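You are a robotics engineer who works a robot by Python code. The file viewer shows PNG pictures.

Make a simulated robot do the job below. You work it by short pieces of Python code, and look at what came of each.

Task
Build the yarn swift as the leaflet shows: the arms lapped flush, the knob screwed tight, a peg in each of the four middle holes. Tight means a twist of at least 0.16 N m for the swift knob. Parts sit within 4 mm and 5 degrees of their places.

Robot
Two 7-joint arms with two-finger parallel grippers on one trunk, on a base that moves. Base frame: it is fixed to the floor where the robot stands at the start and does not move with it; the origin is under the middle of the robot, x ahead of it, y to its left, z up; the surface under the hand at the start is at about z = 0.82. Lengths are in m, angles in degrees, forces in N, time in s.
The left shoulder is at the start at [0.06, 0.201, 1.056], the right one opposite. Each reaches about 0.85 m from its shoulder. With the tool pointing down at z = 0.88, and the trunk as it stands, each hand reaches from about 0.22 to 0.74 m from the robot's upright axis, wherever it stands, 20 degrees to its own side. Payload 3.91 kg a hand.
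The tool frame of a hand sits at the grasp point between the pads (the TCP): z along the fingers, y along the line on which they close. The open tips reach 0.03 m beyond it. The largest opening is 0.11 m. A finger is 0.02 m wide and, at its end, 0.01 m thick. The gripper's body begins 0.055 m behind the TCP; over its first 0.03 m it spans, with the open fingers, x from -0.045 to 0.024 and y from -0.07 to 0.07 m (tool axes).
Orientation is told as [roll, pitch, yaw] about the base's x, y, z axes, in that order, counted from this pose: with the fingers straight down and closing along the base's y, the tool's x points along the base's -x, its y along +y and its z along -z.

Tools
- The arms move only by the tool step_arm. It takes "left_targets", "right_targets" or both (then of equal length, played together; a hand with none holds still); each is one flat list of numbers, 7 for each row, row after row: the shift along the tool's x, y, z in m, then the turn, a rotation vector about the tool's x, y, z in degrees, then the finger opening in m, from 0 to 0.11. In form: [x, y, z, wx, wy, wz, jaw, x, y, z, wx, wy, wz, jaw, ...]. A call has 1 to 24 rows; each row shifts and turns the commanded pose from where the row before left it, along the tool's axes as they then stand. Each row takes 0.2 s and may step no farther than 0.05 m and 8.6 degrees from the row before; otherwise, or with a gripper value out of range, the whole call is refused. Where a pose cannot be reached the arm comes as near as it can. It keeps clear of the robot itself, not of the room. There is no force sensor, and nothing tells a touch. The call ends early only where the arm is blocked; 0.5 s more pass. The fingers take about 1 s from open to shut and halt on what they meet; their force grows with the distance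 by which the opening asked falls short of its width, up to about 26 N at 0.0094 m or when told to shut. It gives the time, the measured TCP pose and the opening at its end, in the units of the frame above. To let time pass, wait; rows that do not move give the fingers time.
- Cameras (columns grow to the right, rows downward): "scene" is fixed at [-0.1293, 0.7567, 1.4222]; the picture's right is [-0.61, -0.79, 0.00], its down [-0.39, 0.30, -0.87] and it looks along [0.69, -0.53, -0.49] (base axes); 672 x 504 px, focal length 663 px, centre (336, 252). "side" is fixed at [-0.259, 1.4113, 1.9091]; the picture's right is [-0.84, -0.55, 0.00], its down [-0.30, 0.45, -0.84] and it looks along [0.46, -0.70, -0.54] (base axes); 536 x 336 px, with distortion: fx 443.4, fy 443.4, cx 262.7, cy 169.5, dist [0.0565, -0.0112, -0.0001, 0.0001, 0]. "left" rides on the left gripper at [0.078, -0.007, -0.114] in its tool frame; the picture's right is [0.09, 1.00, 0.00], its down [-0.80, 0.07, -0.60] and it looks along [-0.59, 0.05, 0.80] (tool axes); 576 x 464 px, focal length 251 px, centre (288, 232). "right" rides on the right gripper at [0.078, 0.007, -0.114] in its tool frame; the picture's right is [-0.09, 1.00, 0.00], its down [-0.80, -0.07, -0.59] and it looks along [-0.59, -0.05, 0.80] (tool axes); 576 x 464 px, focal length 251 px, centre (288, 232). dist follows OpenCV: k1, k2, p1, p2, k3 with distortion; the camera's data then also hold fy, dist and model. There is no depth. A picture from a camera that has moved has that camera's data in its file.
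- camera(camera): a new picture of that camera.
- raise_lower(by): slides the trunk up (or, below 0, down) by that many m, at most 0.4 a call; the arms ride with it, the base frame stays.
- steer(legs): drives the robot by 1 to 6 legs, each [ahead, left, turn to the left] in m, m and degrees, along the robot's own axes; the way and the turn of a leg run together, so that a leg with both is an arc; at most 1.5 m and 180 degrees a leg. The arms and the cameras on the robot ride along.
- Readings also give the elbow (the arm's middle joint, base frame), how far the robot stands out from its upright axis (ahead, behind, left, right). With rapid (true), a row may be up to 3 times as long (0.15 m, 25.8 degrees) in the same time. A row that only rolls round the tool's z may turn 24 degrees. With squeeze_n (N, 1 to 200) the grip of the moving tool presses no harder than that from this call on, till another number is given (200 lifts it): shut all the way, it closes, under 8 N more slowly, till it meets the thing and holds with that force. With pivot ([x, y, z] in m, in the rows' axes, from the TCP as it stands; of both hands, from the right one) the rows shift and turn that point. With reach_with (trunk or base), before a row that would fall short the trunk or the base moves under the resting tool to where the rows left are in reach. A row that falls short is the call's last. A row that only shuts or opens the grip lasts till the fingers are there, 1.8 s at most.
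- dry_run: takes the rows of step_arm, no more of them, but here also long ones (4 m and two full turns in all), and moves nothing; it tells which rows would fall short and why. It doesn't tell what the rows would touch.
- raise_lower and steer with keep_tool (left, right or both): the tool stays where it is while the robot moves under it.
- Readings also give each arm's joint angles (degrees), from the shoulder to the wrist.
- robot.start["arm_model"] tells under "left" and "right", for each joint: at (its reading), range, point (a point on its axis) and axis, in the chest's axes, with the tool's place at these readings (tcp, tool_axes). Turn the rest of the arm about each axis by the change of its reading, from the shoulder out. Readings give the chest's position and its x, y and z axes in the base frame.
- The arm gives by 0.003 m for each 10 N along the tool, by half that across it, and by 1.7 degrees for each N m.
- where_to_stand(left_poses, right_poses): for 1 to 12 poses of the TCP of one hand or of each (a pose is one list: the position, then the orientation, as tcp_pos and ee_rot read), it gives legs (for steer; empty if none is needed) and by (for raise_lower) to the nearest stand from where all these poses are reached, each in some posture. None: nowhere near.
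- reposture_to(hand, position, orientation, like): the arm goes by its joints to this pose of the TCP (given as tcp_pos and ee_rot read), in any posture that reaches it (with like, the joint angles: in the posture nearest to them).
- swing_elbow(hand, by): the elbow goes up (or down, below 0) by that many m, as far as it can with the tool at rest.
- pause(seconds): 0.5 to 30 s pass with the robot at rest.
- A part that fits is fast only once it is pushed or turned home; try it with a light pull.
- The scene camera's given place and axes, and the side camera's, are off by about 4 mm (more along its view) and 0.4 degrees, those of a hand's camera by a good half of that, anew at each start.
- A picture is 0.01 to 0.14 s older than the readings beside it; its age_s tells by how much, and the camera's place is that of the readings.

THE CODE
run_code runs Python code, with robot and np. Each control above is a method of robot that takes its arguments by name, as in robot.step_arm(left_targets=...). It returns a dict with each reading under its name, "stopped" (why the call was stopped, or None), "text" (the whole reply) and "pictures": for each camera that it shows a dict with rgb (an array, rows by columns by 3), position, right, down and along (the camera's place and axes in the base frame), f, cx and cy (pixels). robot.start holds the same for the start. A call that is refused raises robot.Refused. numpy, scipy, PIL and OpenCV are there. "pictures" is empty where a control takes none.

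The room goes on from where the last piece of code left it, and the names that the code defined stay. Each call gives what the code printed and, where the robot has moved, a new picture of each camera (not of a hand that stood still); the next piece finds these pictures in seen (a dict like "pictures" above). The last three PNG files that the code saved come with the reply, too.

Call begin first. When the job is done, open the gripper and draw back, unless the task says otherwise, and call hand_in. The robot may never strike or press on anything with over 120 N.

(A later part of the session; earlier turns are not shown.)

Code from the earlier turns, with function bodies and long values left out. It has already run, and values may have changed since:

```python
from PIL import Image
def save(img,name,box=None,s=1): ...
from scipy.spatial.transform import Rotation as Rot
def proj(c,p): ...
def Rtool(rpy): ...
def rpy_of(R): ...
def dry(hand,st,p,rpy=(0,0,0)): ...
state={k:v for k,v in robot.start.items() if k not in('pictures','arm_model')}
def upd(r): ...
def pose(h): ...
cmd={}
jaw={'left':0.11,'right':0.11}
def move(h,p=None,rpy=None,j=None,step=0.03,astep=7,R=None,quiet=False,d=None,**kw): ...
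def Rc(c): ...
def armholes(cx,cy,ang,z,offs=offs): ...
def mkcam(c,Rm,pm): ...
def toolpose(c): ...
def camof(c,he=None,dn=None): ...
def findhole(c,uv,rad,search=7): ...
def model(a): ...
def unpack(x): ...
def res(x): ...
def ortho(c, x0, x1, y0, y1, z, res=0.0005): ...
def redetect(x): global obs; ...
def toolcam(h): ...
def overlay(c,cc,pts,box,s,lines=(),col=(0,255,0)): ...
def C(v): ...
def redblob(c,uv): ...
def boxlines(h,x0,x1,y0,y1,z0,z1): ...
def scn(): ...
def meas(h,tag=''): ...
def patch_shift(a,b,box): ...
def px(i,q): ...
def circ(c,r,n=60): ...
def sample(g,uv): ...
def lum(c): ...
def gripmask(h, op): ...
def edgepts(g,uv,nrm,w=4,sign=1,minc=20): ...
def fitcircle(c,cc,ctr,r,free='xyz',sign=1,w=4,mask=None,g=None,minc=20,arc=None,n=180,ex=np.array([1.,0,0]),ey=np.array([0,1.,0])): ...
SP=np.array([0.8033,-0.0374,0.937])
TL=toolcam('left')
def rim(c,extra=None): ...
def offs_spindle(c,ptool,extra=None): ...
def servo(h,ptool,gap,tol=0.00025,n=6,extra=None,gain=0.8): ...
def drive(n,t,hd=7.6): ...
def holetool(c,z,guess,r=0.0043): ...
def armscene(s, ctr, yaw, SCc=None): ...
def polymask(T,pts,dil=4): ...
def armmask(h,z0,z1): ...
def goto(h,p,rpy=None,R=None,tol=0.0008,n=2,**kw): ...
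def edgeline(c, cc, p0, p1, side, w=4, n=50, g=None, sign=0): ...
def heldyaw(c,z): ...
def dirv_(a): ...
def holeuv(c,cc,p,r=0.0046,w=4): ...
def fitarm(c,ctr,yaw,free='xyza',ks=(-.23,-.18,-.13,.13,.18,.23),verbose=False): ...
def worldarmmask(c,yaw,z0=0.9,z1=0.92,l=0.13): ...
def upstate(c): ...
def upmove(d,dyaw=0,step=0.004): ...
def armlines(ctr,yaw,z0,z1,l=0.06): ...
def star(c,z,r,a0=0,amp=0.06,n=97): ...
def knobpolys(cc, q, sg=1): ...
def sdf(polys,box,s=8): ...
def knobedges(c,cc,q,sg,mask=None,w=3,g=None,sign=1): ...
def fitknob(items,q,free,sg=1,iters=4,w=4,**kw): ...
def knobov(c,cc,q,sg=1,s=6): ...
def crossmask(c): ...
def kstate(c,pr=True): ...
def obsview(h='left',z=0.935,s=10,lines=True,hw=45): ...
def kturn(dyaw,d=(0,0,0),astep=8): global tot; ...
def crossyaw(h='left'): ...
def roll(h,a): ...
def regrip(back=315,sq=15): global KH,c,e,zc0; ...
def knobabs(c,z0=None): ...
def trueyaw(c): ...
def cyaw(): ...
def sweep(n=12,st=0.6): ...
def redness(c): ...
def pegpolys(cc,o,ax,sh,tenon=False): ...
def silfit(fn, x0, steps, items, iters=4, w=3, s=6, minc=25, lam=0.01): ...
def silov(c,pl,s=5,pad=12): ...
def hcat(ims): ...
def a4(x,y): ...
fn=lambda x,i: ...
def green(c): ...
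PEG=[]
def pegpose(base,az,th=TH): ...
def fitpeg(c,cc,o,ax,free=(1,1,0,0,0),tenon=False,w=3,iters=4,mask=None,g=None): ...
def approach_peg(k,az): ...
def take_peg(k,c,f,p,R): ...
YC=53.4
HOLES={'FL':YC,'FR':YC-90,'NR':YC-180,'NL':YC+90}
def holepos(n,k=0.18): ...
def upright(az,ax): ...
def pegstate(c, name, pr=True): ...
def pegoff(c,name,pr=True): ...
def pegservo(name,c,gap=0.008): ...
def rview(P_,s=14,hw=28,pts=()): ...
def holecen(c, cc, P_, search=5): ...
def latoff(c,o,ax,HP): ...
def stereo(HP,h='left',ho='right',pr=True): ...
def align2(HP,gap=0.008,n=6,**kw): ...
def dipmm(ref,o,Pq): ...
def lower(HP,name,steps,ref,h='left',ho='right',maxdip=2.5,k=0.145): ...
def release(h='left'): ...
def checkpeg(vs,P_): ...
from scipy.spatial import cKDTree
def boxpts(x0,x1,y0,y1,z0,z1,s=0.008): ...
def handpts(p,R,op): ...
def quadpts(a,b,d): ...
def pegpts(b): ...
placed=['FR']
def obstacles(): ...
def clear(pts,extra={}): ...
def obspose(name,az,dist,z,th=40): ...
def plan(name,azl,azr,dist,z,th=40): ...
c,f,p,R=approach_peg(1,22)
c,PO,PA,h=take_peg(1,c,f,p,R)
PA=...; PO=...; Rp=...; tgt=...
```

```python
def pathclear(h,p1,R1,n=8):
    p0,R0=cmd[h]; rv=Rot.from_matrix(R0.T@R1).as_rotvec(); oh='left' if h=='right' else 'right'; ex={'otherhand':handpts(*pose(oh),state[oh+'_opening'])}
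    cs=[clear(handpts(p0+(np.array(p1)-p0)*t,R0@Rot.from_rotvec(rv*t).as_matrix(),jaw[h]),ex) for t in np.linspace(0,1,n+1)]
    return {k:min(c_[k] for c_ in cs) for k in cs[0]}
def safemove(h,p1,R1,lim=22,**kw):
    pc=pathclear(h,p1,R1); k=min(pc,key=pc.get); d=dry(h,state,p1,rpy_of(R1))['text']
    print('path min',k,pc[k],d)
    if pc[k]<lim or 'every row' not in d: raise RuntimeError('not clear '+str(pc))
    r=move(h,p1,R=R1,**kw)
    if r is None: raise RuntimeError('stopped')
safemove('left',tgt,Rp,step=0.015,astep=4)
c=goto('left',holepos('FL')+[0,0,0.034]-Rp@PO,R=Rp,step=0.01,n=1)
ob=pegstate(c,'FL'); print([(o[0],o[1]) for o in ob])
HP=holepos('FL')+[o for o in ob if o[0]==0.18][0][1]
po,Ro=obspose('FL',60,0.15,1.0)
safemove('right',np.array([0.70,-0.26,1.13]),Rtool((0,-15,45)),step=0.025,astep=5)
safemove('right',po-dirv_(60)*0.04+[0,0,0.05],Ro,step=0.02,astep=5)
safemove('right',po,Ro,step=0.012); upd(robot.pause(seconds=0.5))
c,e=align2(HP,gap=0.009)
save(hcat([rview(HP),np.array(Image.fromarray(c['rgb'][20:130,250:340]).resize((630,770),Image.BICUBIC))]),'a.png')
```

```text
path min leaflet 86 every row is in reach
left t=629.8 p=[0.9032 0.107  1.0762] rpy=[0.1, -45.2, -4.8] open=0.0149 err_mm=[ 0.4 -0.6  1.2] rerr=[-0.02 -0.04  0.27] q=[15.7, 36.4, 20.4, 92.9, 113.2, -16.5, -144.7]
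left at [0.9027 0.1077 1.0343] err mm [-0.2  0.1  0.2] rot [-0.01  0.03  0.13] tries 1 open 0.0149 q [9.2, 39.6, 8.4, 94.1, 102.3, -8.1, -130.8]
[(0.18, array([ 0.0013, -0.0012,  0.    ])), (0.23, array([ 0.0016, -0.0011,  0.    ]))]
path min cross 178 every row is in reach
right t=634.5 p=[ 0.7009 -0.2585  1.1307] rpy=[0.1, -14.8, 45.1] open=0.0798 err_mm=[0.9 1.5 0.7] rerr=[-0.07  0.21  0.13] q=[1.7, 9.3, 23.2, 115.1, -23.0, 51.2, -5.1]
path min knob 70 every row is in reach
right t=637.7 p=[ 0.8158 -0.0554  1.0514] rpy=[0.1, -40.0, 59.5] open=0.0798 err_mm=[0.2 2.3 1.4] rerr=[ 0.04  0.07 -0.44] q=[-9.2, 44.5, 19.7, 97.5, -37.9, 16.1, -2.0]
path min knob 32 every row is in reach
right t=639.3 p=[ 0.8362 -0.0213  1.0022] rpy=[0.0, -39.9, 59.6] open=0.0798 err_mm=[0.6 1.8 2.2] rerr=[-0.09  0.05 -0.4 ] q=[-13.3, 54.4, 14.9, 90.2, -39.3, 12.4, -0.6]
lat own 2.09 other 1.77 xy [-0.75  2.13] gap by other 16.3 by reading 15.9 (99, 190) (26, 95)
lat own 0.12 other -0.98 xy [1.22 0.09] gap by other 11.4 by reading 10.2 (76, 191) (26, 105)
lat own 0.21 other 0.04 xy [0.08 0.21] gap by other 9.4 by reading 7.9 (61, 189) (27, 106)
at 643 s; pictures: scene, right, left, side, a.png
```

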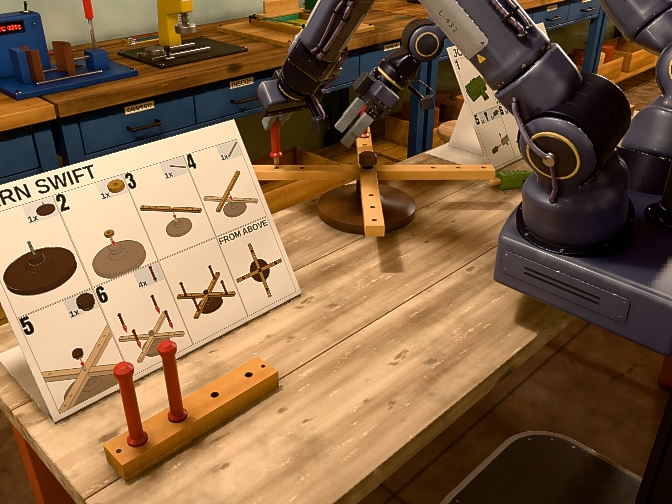

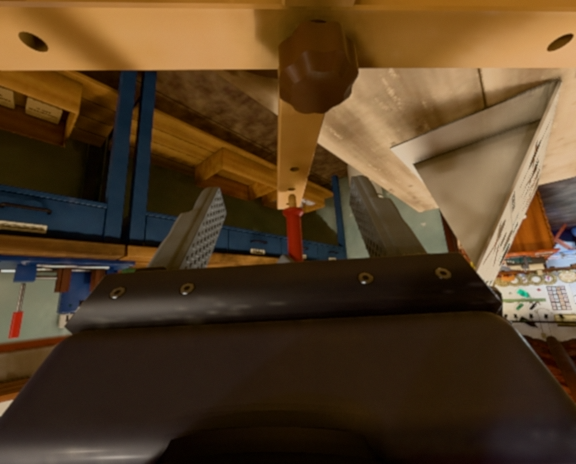

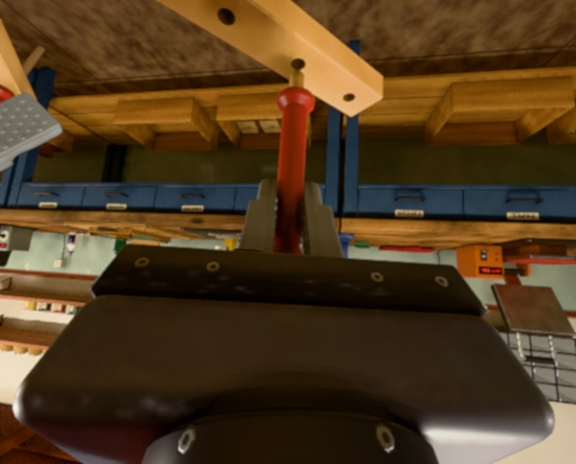

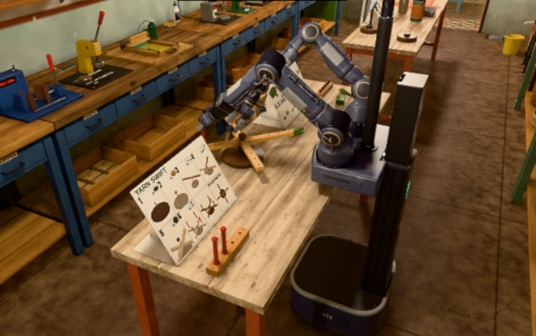

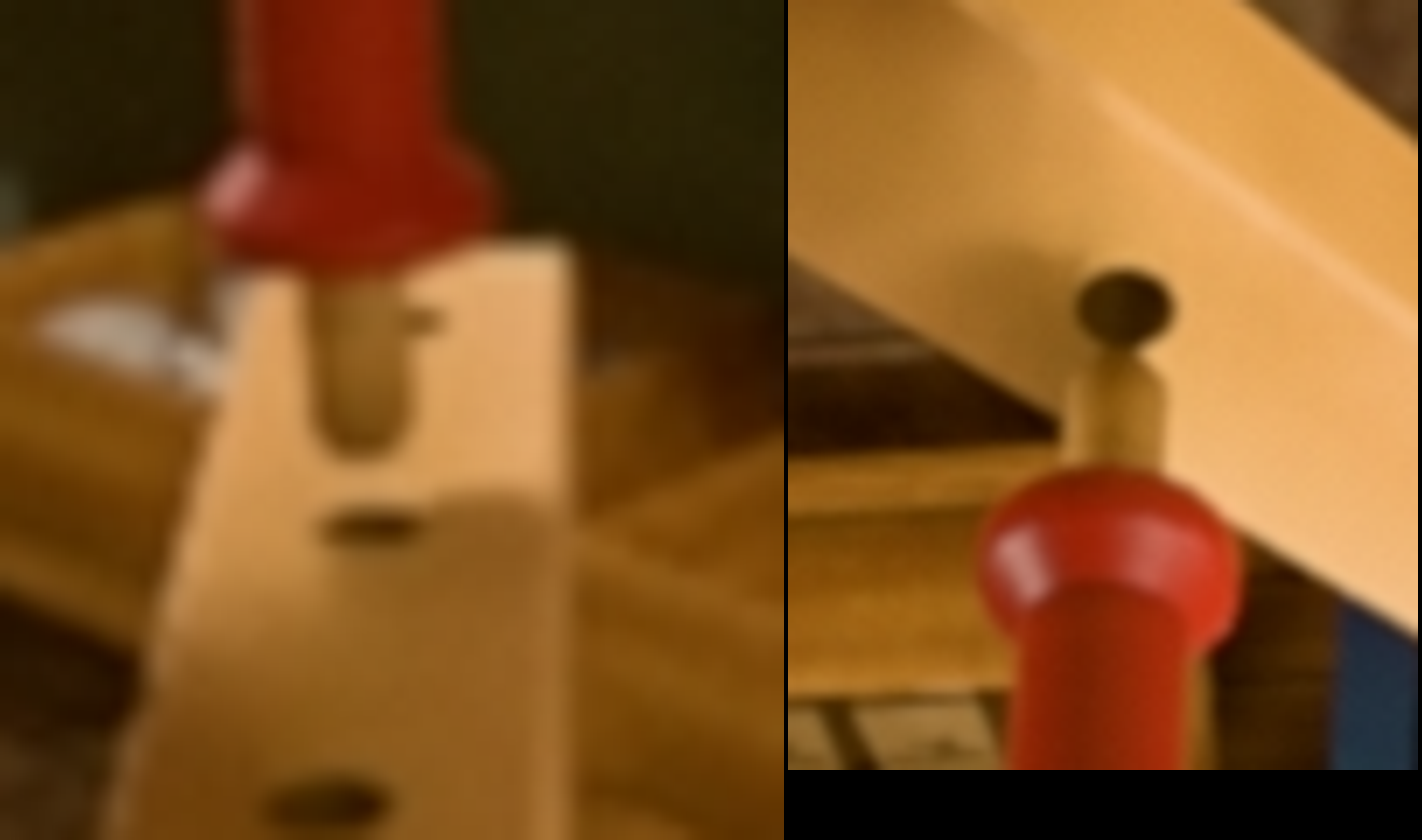

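```python
def lower(HP,name,steps,ref,h='left',ho='right',maxdip=2.0,k=0.13):
    ims=[]; Pq=HP+(k-0.18)*dirv_(HOLES[name]); cc=C(ref); uv0,_=holecen(ref,cc,Pq); dv=proj(cc,Pq-[0,0,0.001])-proj(cc,Pq)
    for dz in steps:
        move(h,d=(0,0,-dz),quiet=True,step=0.002); upd(robot.pause(seconds=0.5)); c=meas(h); o=meas(ho); pt,Rt=c['tp']
        uv,_=holecen(o,cc,Pq); dip=float((uv-uv0)@dv/(dv@dv))*0.18/k; zc=(pt+Rt@PO)[2]; gap=(zc-0.92)*1000+dip
        print('collar over level arm %.1f dip %.1f -> gap %.1f lag %.1f'%((zc-0.92)*1000,dip,gap,(pt[2]-cmd[h][0][2])*1000),state[h+'_opening'],state[h+'_joint angles'][4:])
        u,v=proj(cc,HP).astype(int); ims.append(overlay(o,cc,[],(u-22,v-22,u+22,v+38),8)[::-1,::-1])
        if dip>maxdip: print('arm gives'); break
    return c,ims,gap
ref=meas('right')
c,ims,gap=lower(HP,'FL',(0.007,0.003,0.002,0.002,0.004,0.004,0.003,0.0015,0.0015,0.001),ref,maxdip=1.2)
save(hcat(ims[-5:]),'a.png')
```

```text
collar over level arm 19.2 dip 0.2 -> gap 19.5 lag -0.5 0.0149 [100.3, -0.8, -123.2]
collar over level arm 16.0 dip 0.9 -> gap 16.9 lag -0.7 0.0149 [94.9, 3.3, -114.6]
collar over level arm 14.6 dip 0.7 -> gap 15.3 lag -0.1 0.0149 [99.4, 5.7, -117.2]
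collar over level arm 12.0 dip 1.4 -> gap 13.4 lag -0.7 0.0149 [101.2, 6.4, -118.5]
arm gives
at 648 s; pictures: scene, left, side, a.png
```

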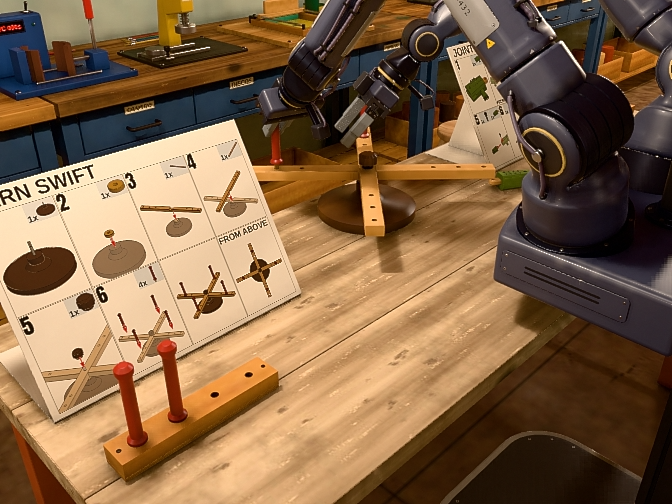

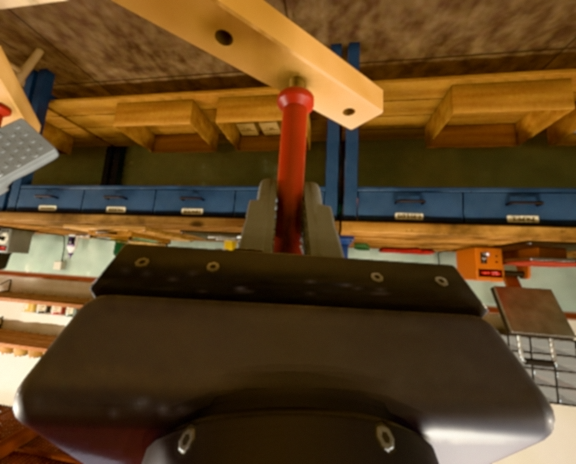

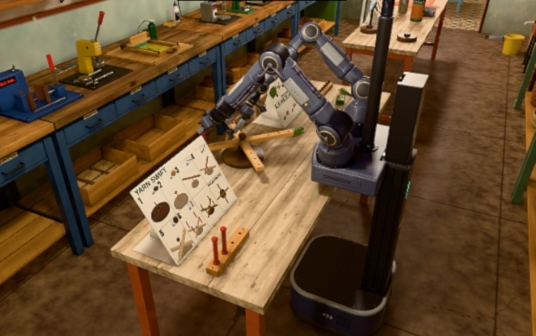

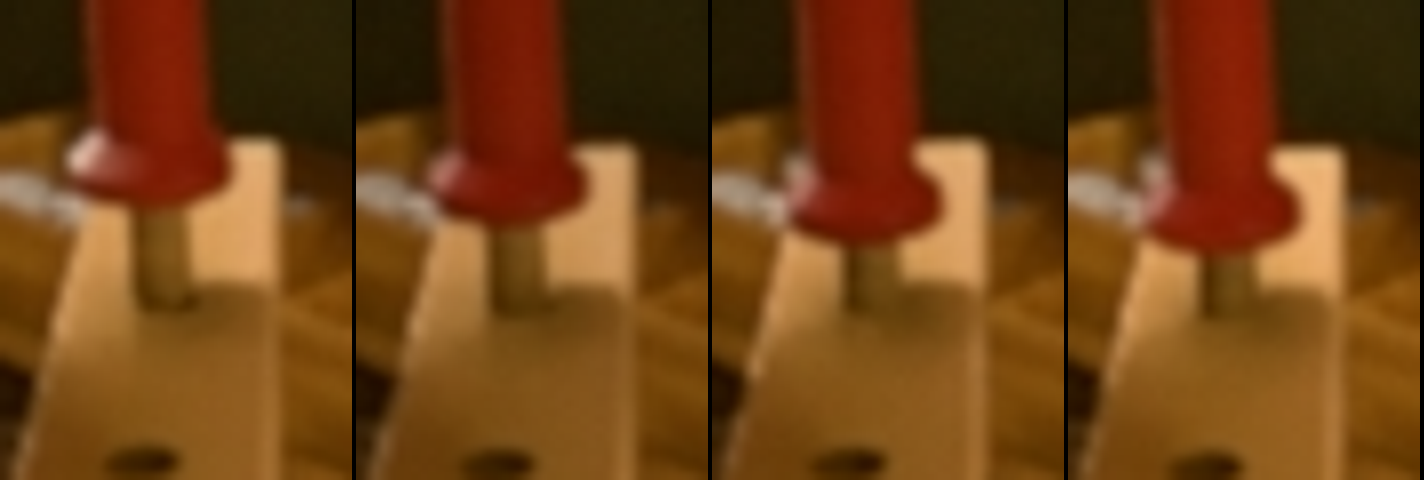

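```python
c,ims,gap=lower(HP,'FL',(0.002,0.002,0.002),ref,maxdip=2.6)
save(hcat(ims),'low.png') if True else None
```

```text
collar over level arm 9.7 dip 1.3 -> gap 11.0 lag -1.0 0.0149 [102.8, 7.0, -119.6]
collar over level arm 8.2 dip 1.8 -> gap 9.9 lag -0.6 0.0149 [105.1, 8.0, -121.2]
collar over level arm 6.7 dip 2.4 -> gap 9.2 lag 0.0 0.0149 [105.8, 8.4, -121.5]
at 652 s; pictures: scene, left, side, low.png
```

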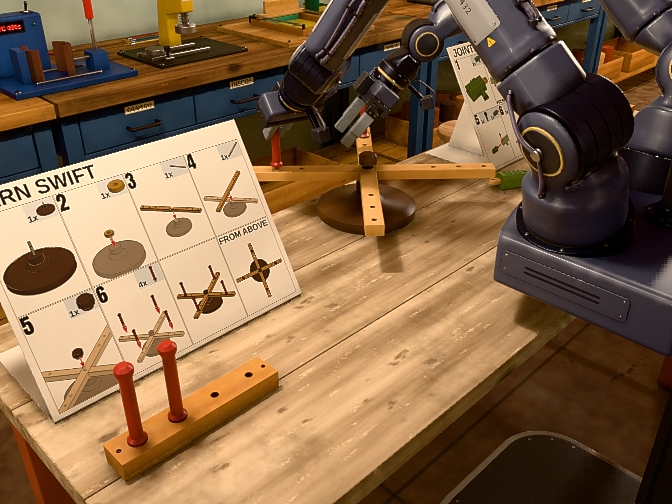

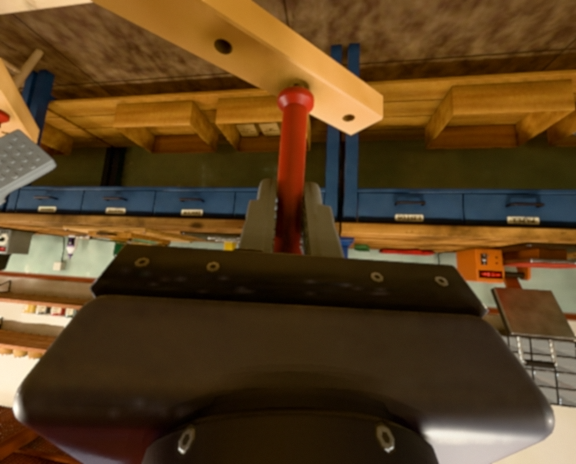

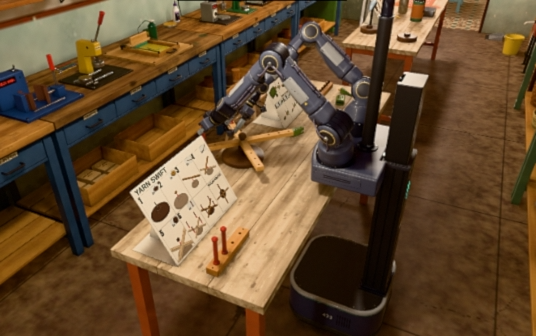

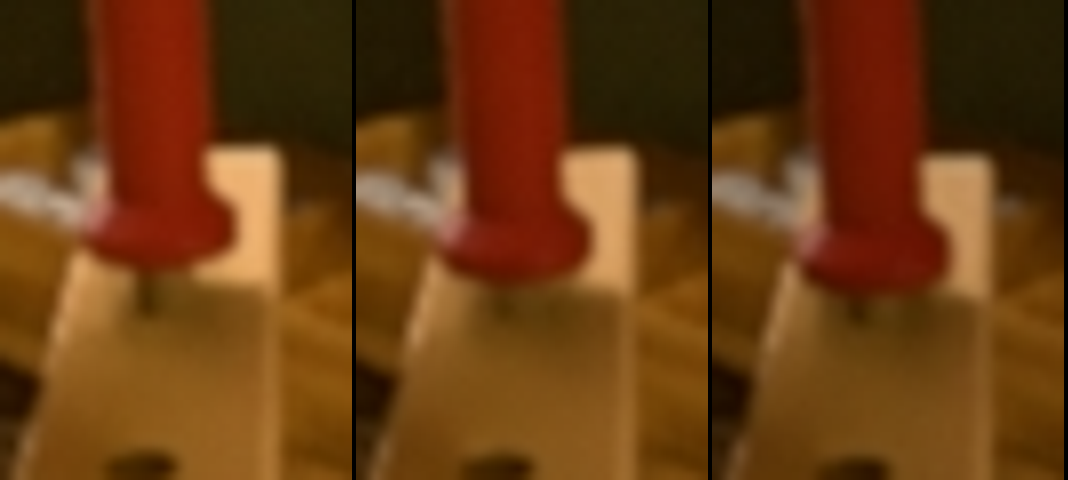

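```python
c=meas('left'); pt,Rt=c['tp']
print('collar',pt+Rt@PO,'HP',HP,'axis',Rt@PA,'cmd collar',cmd['left'][0]+cmd['left'][1]@PO,'cmd axis',cmd['left'][1]@PA)
h=fitpeg(c,TL,PO,PA,free=(1,1,0,0,1)); print(h[0],h[1],h[2:4]); print('axis now',Rt@h[1])
cc=C(c); u,v=proj(cc,HP).astype(int)
save(overlay(c,cc,[],(u-40,v-40,u+40,v+40),8)[::-1,::-1],'l.png')
```

```text
collar [0.9107 0.1051 0.9267] HP [0.912  0.1057 0.92  ] axis [ 0.0007 -0.0021  1.    ] cmd collar [0.9103 0.1051 0.9267] cmd axis [0. 0. 1.]
[ 0.0512 -0.0002  0.062 ] [-0.7091  0.0016 -0.7051] (107, 0.3114771544933319)
axis now [ 0.0007 -0.002   1.    ]
at 652 s; pictures: l.png
```

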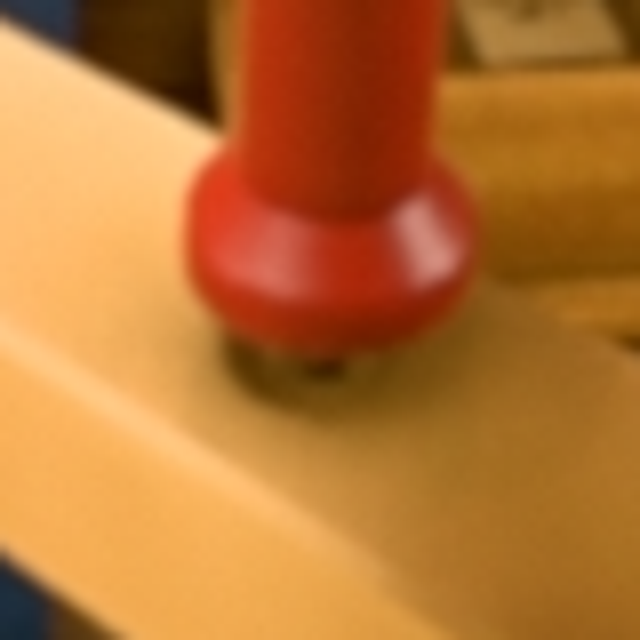

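```python
move('left',d=(0.0006,0.0003,0.0),quiet=True,step=0.002)
c,ims,gap=lower(HP,'FL',(0.0,0.001),ref,maxdip=3.2)
pt,Rt=c['tp']; print('collar',pt+Rt@PO,'cmd collar',cmd['left'][0]+cmd['left'][1]@PO)
save(hcat(ims),'low.png')
```

```text
collar over level arm 6.7 dip 1.5 -> gap 8.2 lag -0.0 0.0149 [105.7, 8.3, -121.5]
collar over level arm 6.4 dip 0.6 -> gap 7.0 lag 0.7 0.0149 [105.6, 8.3, -121.3]
collar [0.9109 0.1048 0.9264] cmd collar [0.9109 0.1054 0.9257]
at 654 s; pictures: scene, side, low.png
```

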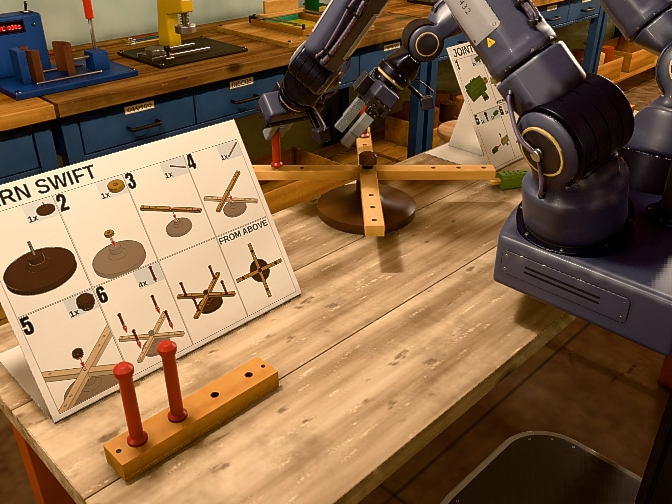

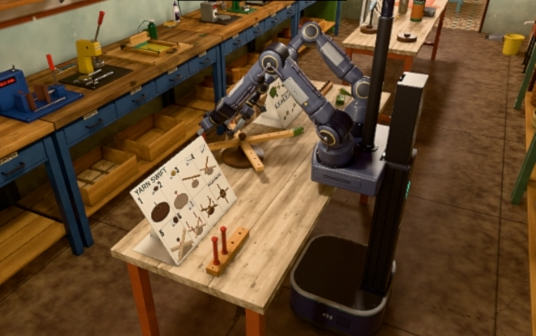

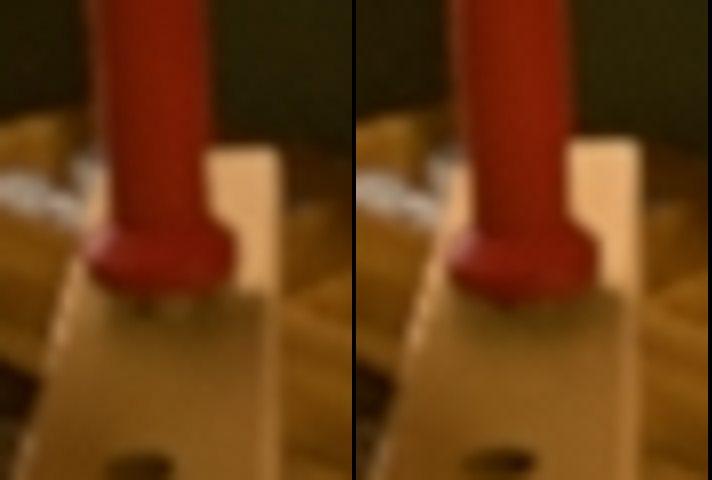

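```python
c,ims,gap=lower(HP,'FL',(0.0015,0.0015,0.0015,0.001),ref,maxdip=2.0)
pt,Rt=c['tp']; print('collar',pt+Rt@PO,'cmd collar',cmd['left'][0]+cmd['left'][1]@PO)
save(hcat(ims),'low.png')
```

```text
collar over level arm 3.6 dip 0.6 -> gap 4.2 lag -0.6 0.0149 [106.8, 8.9, -122.2]
collar over level arm 2.5 dip 1.5 -> gap 4.0 lag -0.2 0.0149 [107.8, 9.3, -122.8]
collar over level arm 0.5 dip 1.8 -> gap 2.3 lag -0.8 0.0149 [108.5, 9.7, -123.2]
collar over level arm -0.8 dip 1.5 -> gap 0.7 lag -1.1 0.0149 [109.2, 10.1, -123.7]
collar [0.911  0.1052 0.9192] cmd collar [0.9109 0.1054 0.9202]
at 658 s; pictures: scene, left, side, low.png
```

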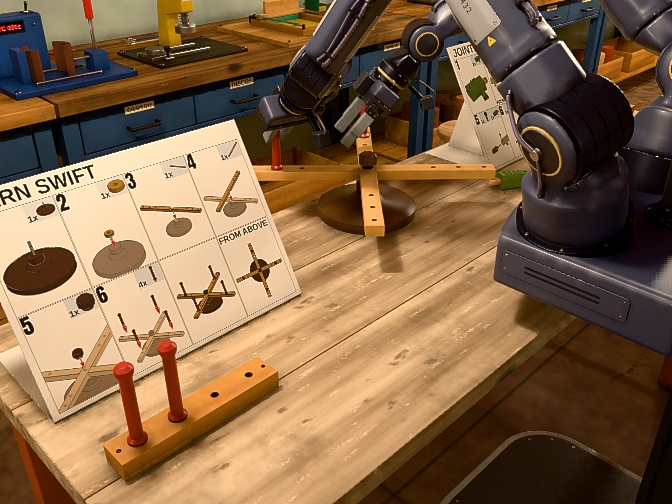

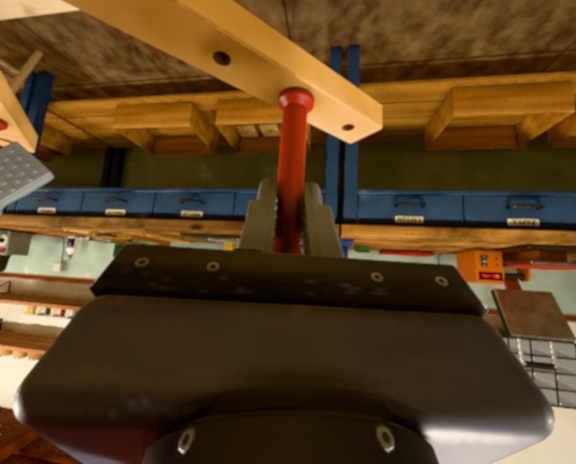

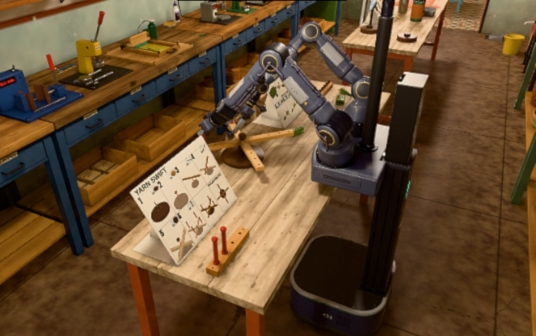

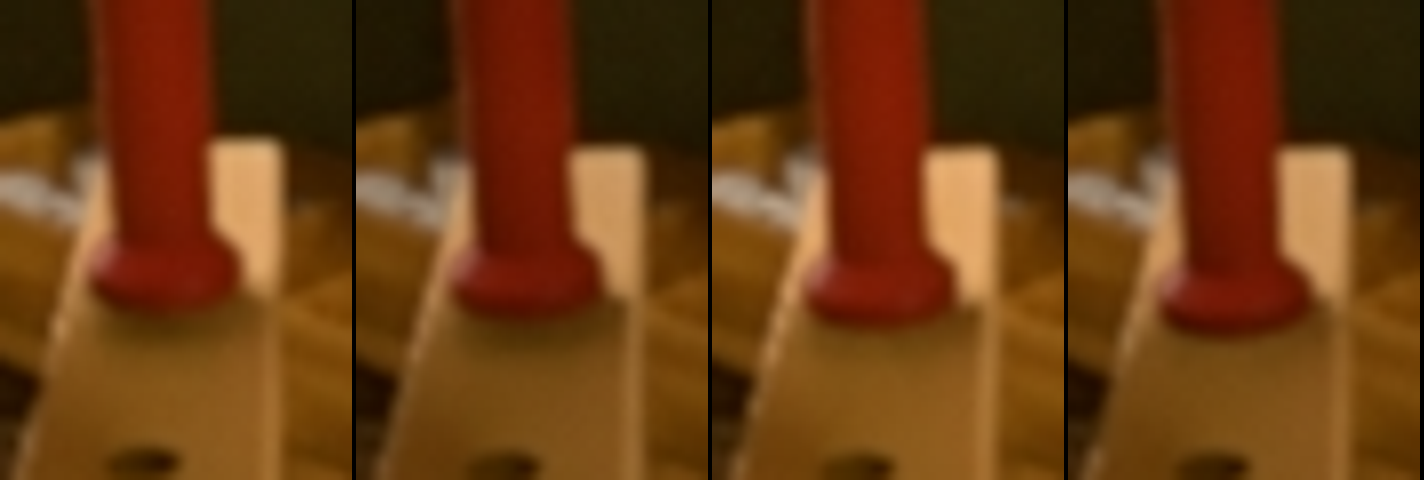

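```python
c=release(); o=meas('right')
x,f2=checkpeg([c,o],HP)
cc=C(c); u,v=proj(cc,HP).astype(int)
save(hcat([overlay(c,cc,[],(u-30,v-25,u+30,v+35),10)[::-1,::-1], rview(HP,10,30)]),'l.png')
placed.append('FL')
```

```text
left t=662.1 p=[0.8491 0.1123 1.0524] rpy=[0.4, -45.1, -4.9] open=0.0401 err_mm=[-1.   1.5 -0.7] rerr=[0.2  0.04 0.38] q=[-9.3, 31.3, -17.2, 105.5, 96.4, 4.1, -116.8]
peg at [0.9109 0.1061 0.9202] r 0.1793 tilt deg [ 1.4 -0.2] 427 0.56
at 663 s; pictures: scene, left, side, l.png
```

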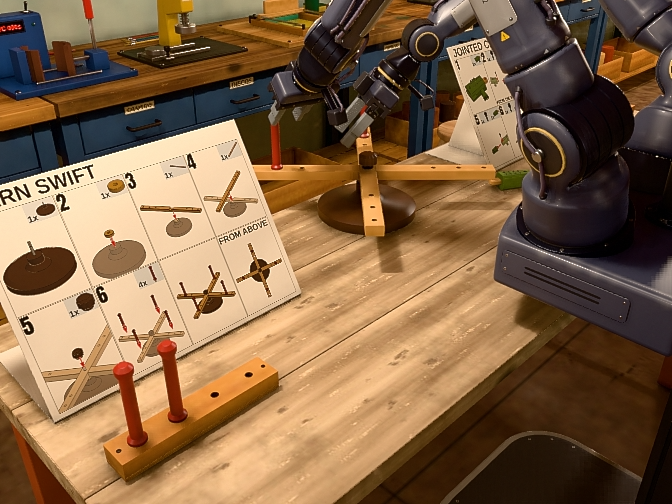

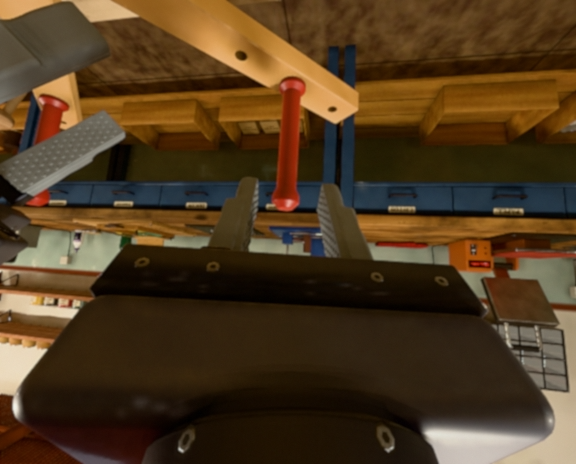

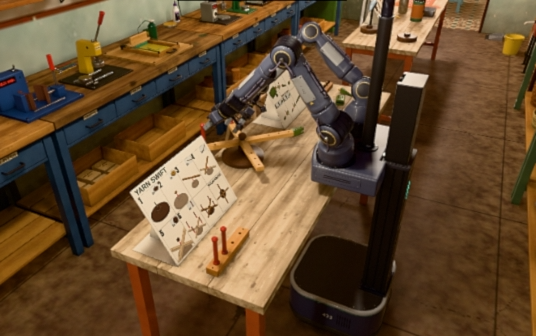

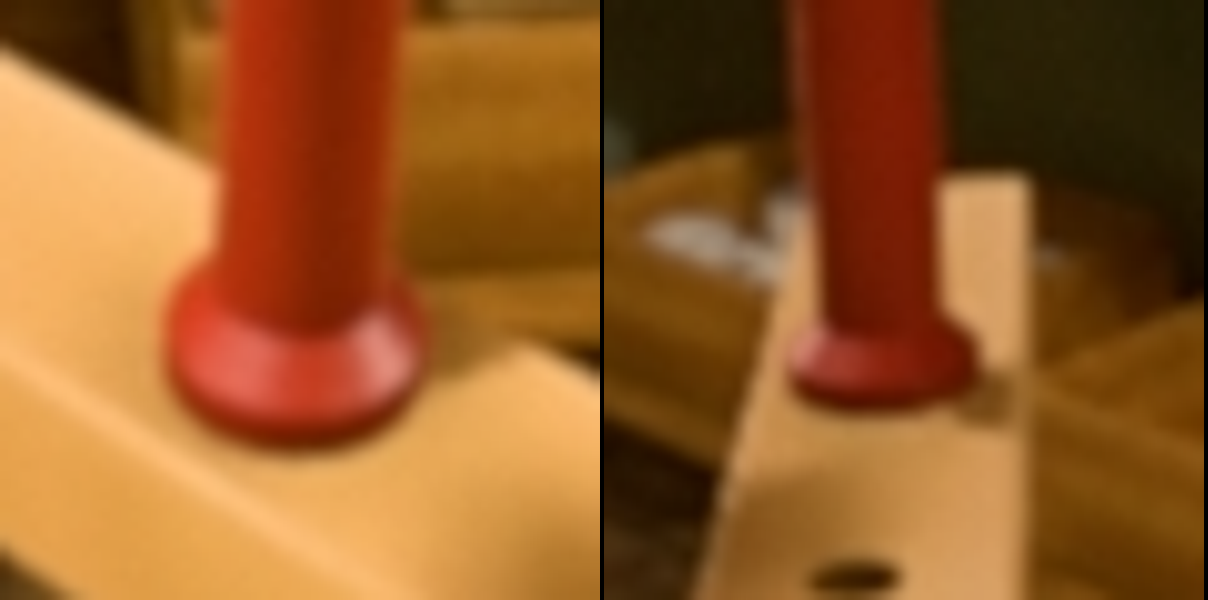

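```python
po=cmd['right'][0].copy(); Ro=cmd['right'][1].copy()
safemove('right',po-dirv_(60)*0.04+[0,0,0.05],Ro,lim=15,step=0.012)
safemove('right',np.array([0.70,-0.26,1.13]),Rtool((0,-15,45)),step=0.02,astep=5)
safemove('right',np.array([0.64,-0.42,1.13]),Rtool((0,0,10)),step=0.025,astep=6)
safemove('left',np.array([0.76,0.04,1.12]),Rtool((0,-45,0)),lim=10,step=0.02,astep=5)
```

```text
path min knob 32 every row is in reach
right t=664.1 p=[ 0.816  -0.056   1.0519] rpy=[0.2, -39.8, 60.1] open=0.0798 err_mm=[0.4 1.7 1.9] rerr=[-0.1   0.23  0.23] q=[-8.6, 44.6, 20.2, 97.3, -37.3, 16.4, -3.2]
path min otherhand 66 every row is in reach
right t=667.3 p=[ 0.6992 -0.259   1.1315] rpy=[0.2, -15.1, 45.1] open=0.0798 err_mm=[-0.8  1.   1.5] rerr=[0.21 0.07 0.15] q=[1.8, 9.1, 23.2, 115.4, -22.8, 50.8, -5.3]
path min cross 178 every row is in reach
right t=669.2 p=[ 0.6401 -0.4186  1.1311] rpy=[0.0, 0.0, 10.0] open=0.0798 err_mm=[0.1 1.4 1.1] rerr=[0. 0. 0.] q=[12.9, -5.1, 10.7, 119.6, -21.0, 66.1, 3.7]
path min FL 24 every row is in reach
left t=671.6 p=[0.7607 0.0392 1.1186] rpy=[-0.1, -45.3, 0.0] open=0.0401 err_mm=[ 0.7 -0.8 -1.4] rerr=[-0.07 -0.3  -0.07] q=[-54.7, 19.0, -49.7, 122.8, 115.4, -3.4, -120.0]
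at 672 s; pictures: scene, right, left, side
```

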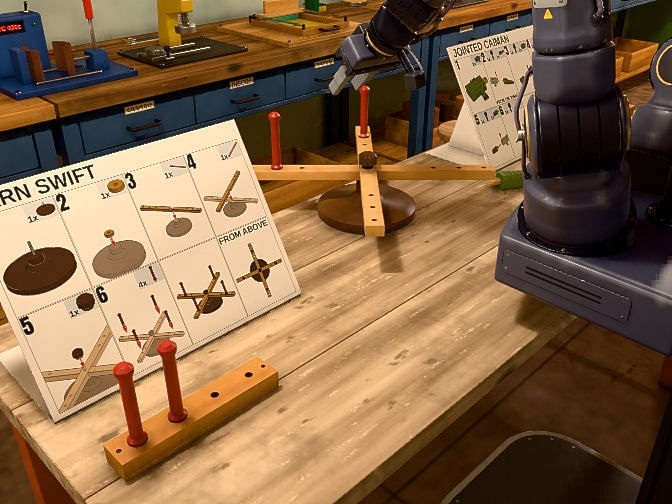

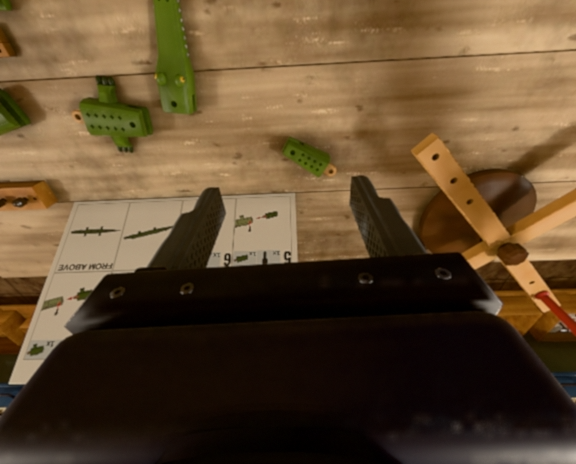

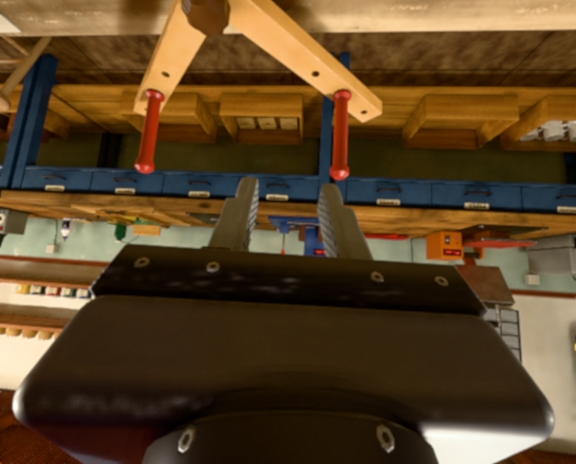

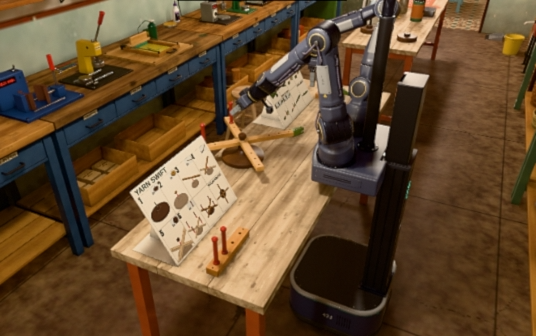

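```python
drive(0.12,-0.2); drive(-0.014,0.17)
print(pose('left')[0],pose('right')[0])
k=2
print(dry('left',state,np.array((PEG[k][0]-0.08,PEG[k][1]-0.035,1.06)),(0,-45,22))['text'])
```

```text
drive None n,t 0.123 -0.205 [0.1494, -0.1867, 7.3] [-0.588, 0.002] 0.0401 0.0798
drive None n,t -0.015 0.177 [-0.038, 0.1731, 7.0] [-0.588, 0.002] 0.0401 0.0798
[0.4318 0.3932 1.1182] [ 0.3109 -0.0646  1.1308]
every row is in reach
at 676 s; pictures: scene, right, left, side
```

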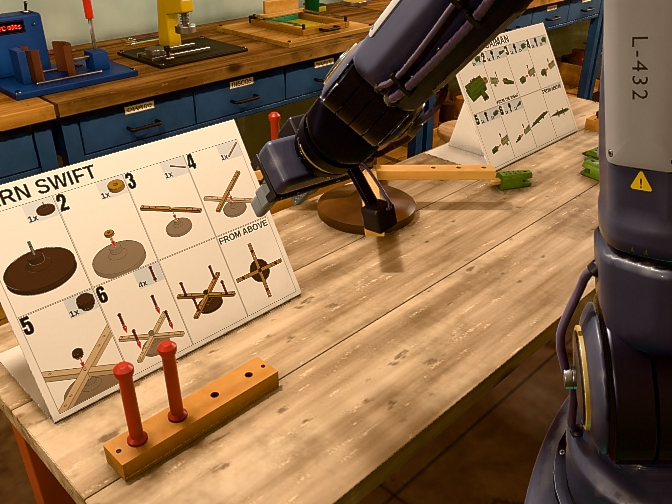

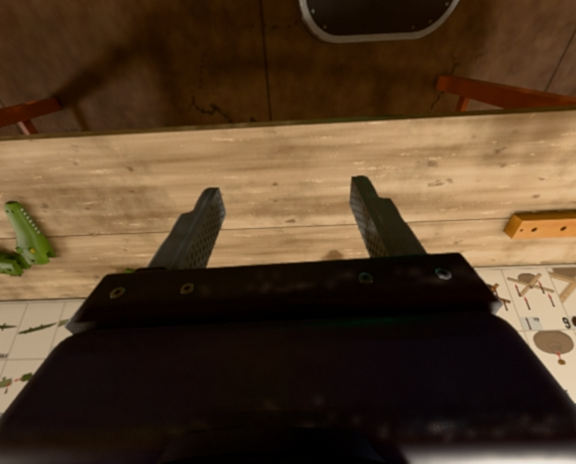

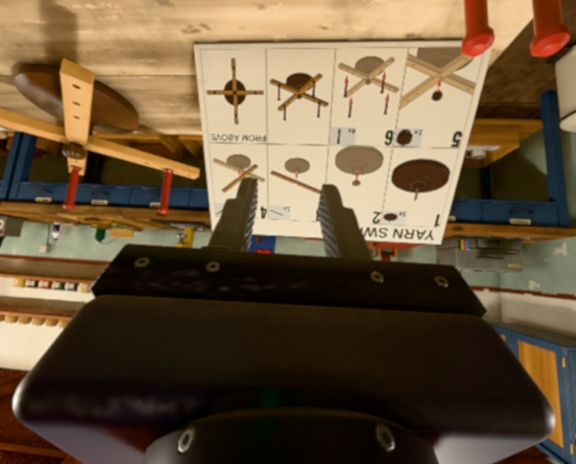

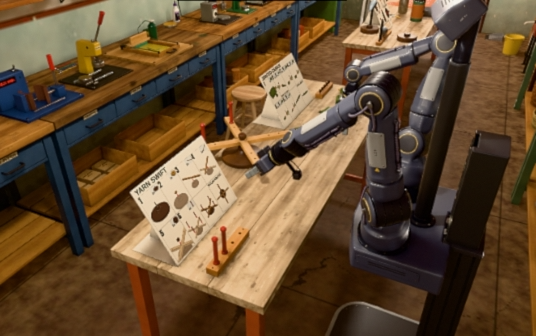

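```python
k=2
move('left',(PEG[k][0]-0.08,PEG[k][1]-0.035,1.06),(0,-45,22),step=0.02,astep=5)
c,f,p,R=approach_peg(k,22)
```

```text
left t=678.0 p=[0.3859 0.5052 1.0621] rpy=[0.3, -45.0, 21.7] open=0.0401 err_mm=[-0.4 -1.1  2.1] rerr=[ 0.2   0.08 -0.09] q=[-59.3, 41.4, -80.2, 131.0, 131.2, 19.3, -117.1]
left t=679.3 p=[0.4034 0.5162 0.9991] rpy=[0.3, -45.0, 21.7] open=0.0359 err_mm=[0.7 0.6 0.7] rerr=[ 0.2   0.08 -0.09] q=[-46.6, 57.9, -73.5, 128.8, 141.3, 34.1, -117.8]
left at [0.4315 0.5279 0.956 ] err mm [-0.7  0.3 -0.6] rot [ 0.03 -0.06  0.23] tries 1 open 0.0359 q [-38.6, 66.2, -68.0, 121.9, 147.0, 37.2, -117.6]
peg seen [0.4655 0.5405 0.8478] (339, 0.24980738759040833)
at 683 s; pictures: scene, left, side
```

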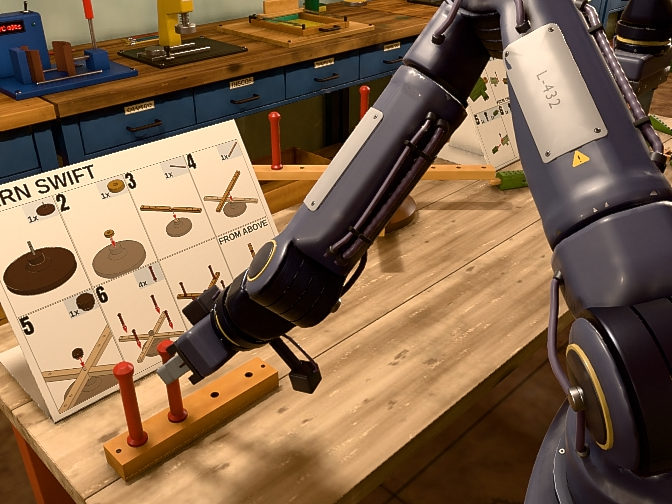

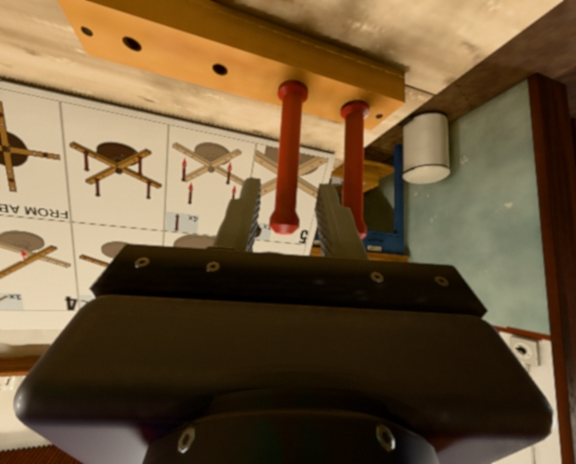

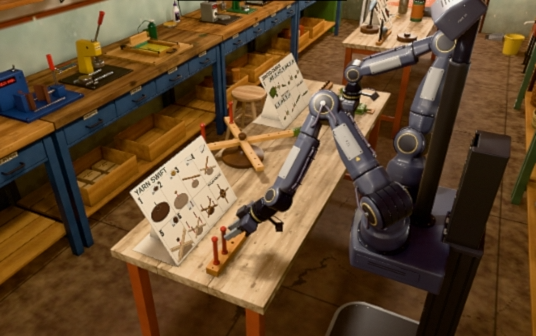

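```python
c,PO,PA,h=take_peg(k,c,f,p,R)
PO=h[0].copy();PA=h[1].copy()
```

```text
grip offset tool [-0.14  0.88 -0.83] (337, 0.3183891475200653)
grip offset tool [-0.05 -0.17  1.17] (339, 0.3647891581058502)
open 0.0147 in tool [0.0508 0.0001 0.0637] [-0.7071 -0.0001 -0.7071] (186, 0.266144335269928) rpy [ -0.0085 -45.      22.2124]
  lifted 0.0046 0.0147 [0.0504 0.     0.0641] [-0.7071  0.0026 -0.7071] (158, 0.3036144971847534)
  lifted 0.0125 0.0147 [0.0506 0.     0.0639] [-0.7071  0.0013 -0.7071] (173, 0.30071866512298584)
  lifted 0.0326 0.0147 [0.0508 0.     0.0637] [-0.7071 -0.001  -0.7071] (195, 0.27513304352760315)
at 691 s; pictures: scene, left, side
```

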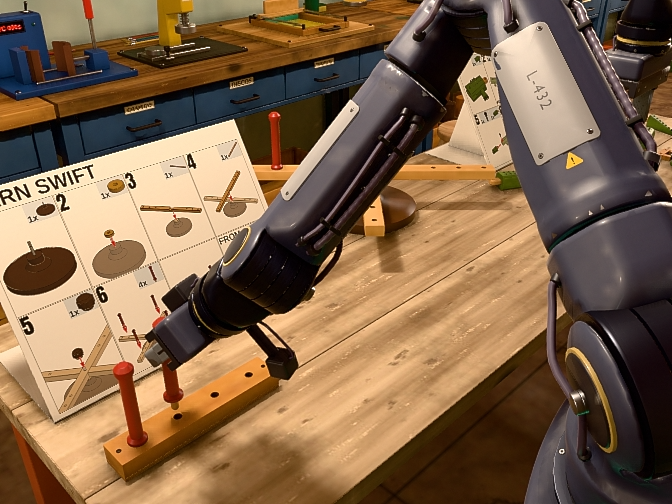

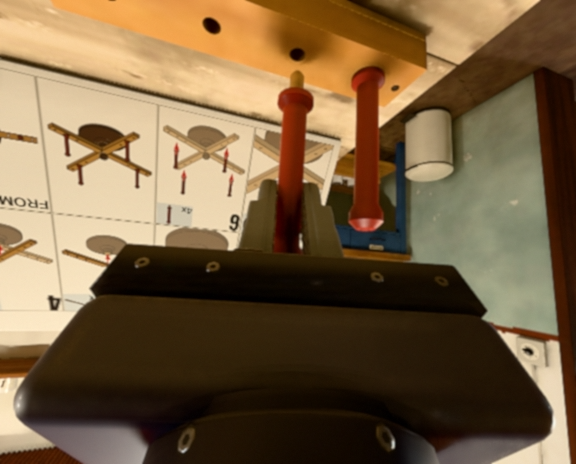

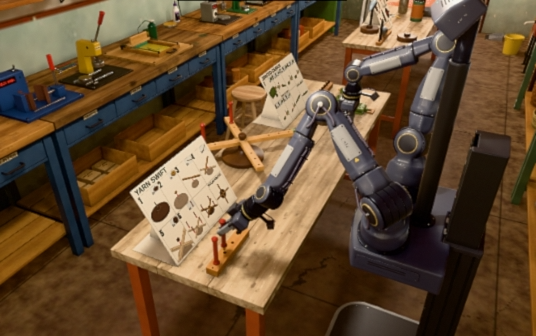

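```python
move('left',d=(0,0,0.125),step=0.015)
move('left',(0.44,0.39,1.11),(0,-45,5),step=0.02,astep=5)
plan('NR',-10,70,0.13,0.965)
```

```text
left t=693.4 p=[0.458  0.539  1.0856] rpy=[0.0, -45.0, 22.2] open=0.0147 err_mm=[ 0.3  1.5 -0.8] rerr=[0.  0.  0.2] q=[-41.9, 31.8, -60.3, 114.5, 113.1, 4.1, -106.0]
left t=695.4 p=[0.4402 0.3899 1.1098] rpy=[0.2, -44.9, 4.9] open=0.0147 err_mm=[ 0.2 -0.1 -0.2] rerr=[0.13 0.11 0.04] q=[-61.1, 27.0, -57.2, 121.5, 108.2, -1.7, -103.3]
NR -10 70 0.13 0.965 
  left {'leaflet': 363, 'caiman': 227, 'knob': 117, 'cross': 52, 'FR': 216, 'FL': 303} 
  right {'leaflet': 514, 'caiman': 154, 'knob': 251, 'cross': 48, 'FR': 268, 'FL': 437, 'lefthand': 53}
at 695 s; pictures: scene, left, side
```

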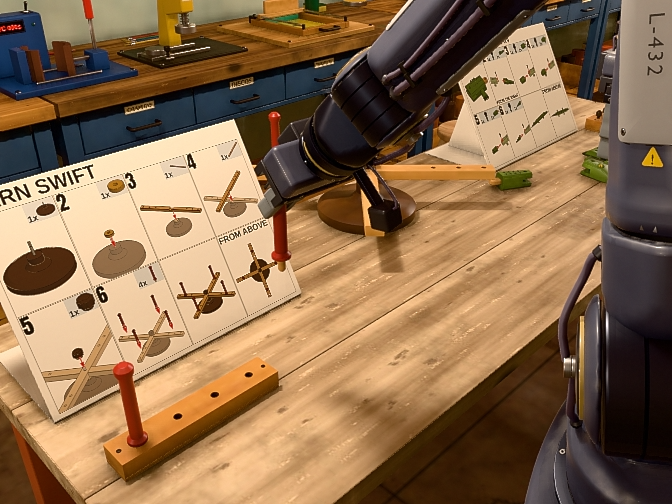

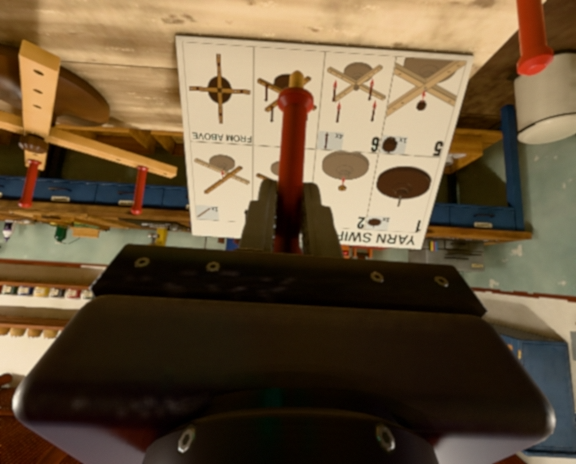

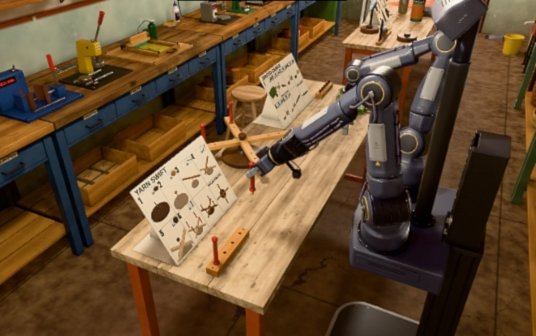

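```python
drive(-0.014,-0.40); drive(0.11,-0.40)
print(pose('left')[0],pose('right')[0])
name='NR'; Rp=upright(-10,PA)
for dz in (0.075,0.0):
    print(dry('left',state,holepos(name)+[0,0,dz]-Rp@PO,rpy_of(Rp))['text'])
for az in (60,70):
    po,Ro=obspose(name,az,0.13,0.965); print(po,dry('right',state,po,rpy_of(Ro))['text'])
```

```text
drive None n,t -0.011 -0.399 [0.0418, -0.3969, 6.9] [-0.589, 0.001] 0.0147 0.0798
drive None n,t 0.108 -0.399 [0.1601, -0.381, 7.1] [-0.589, 0.001] 0.0147 0.0798
[ 0.6381 -0.1615  1.1084] [ 0.5092 -0.6179  1.1308]
every row is in reach
every row is in reach
[ 0.631  -0.2948  0.965 ] every row is in reach
[ 0.6515 -0.3044  0.965 ] every row is in reach
at 700 s; pictures: scene, right, left, side
```

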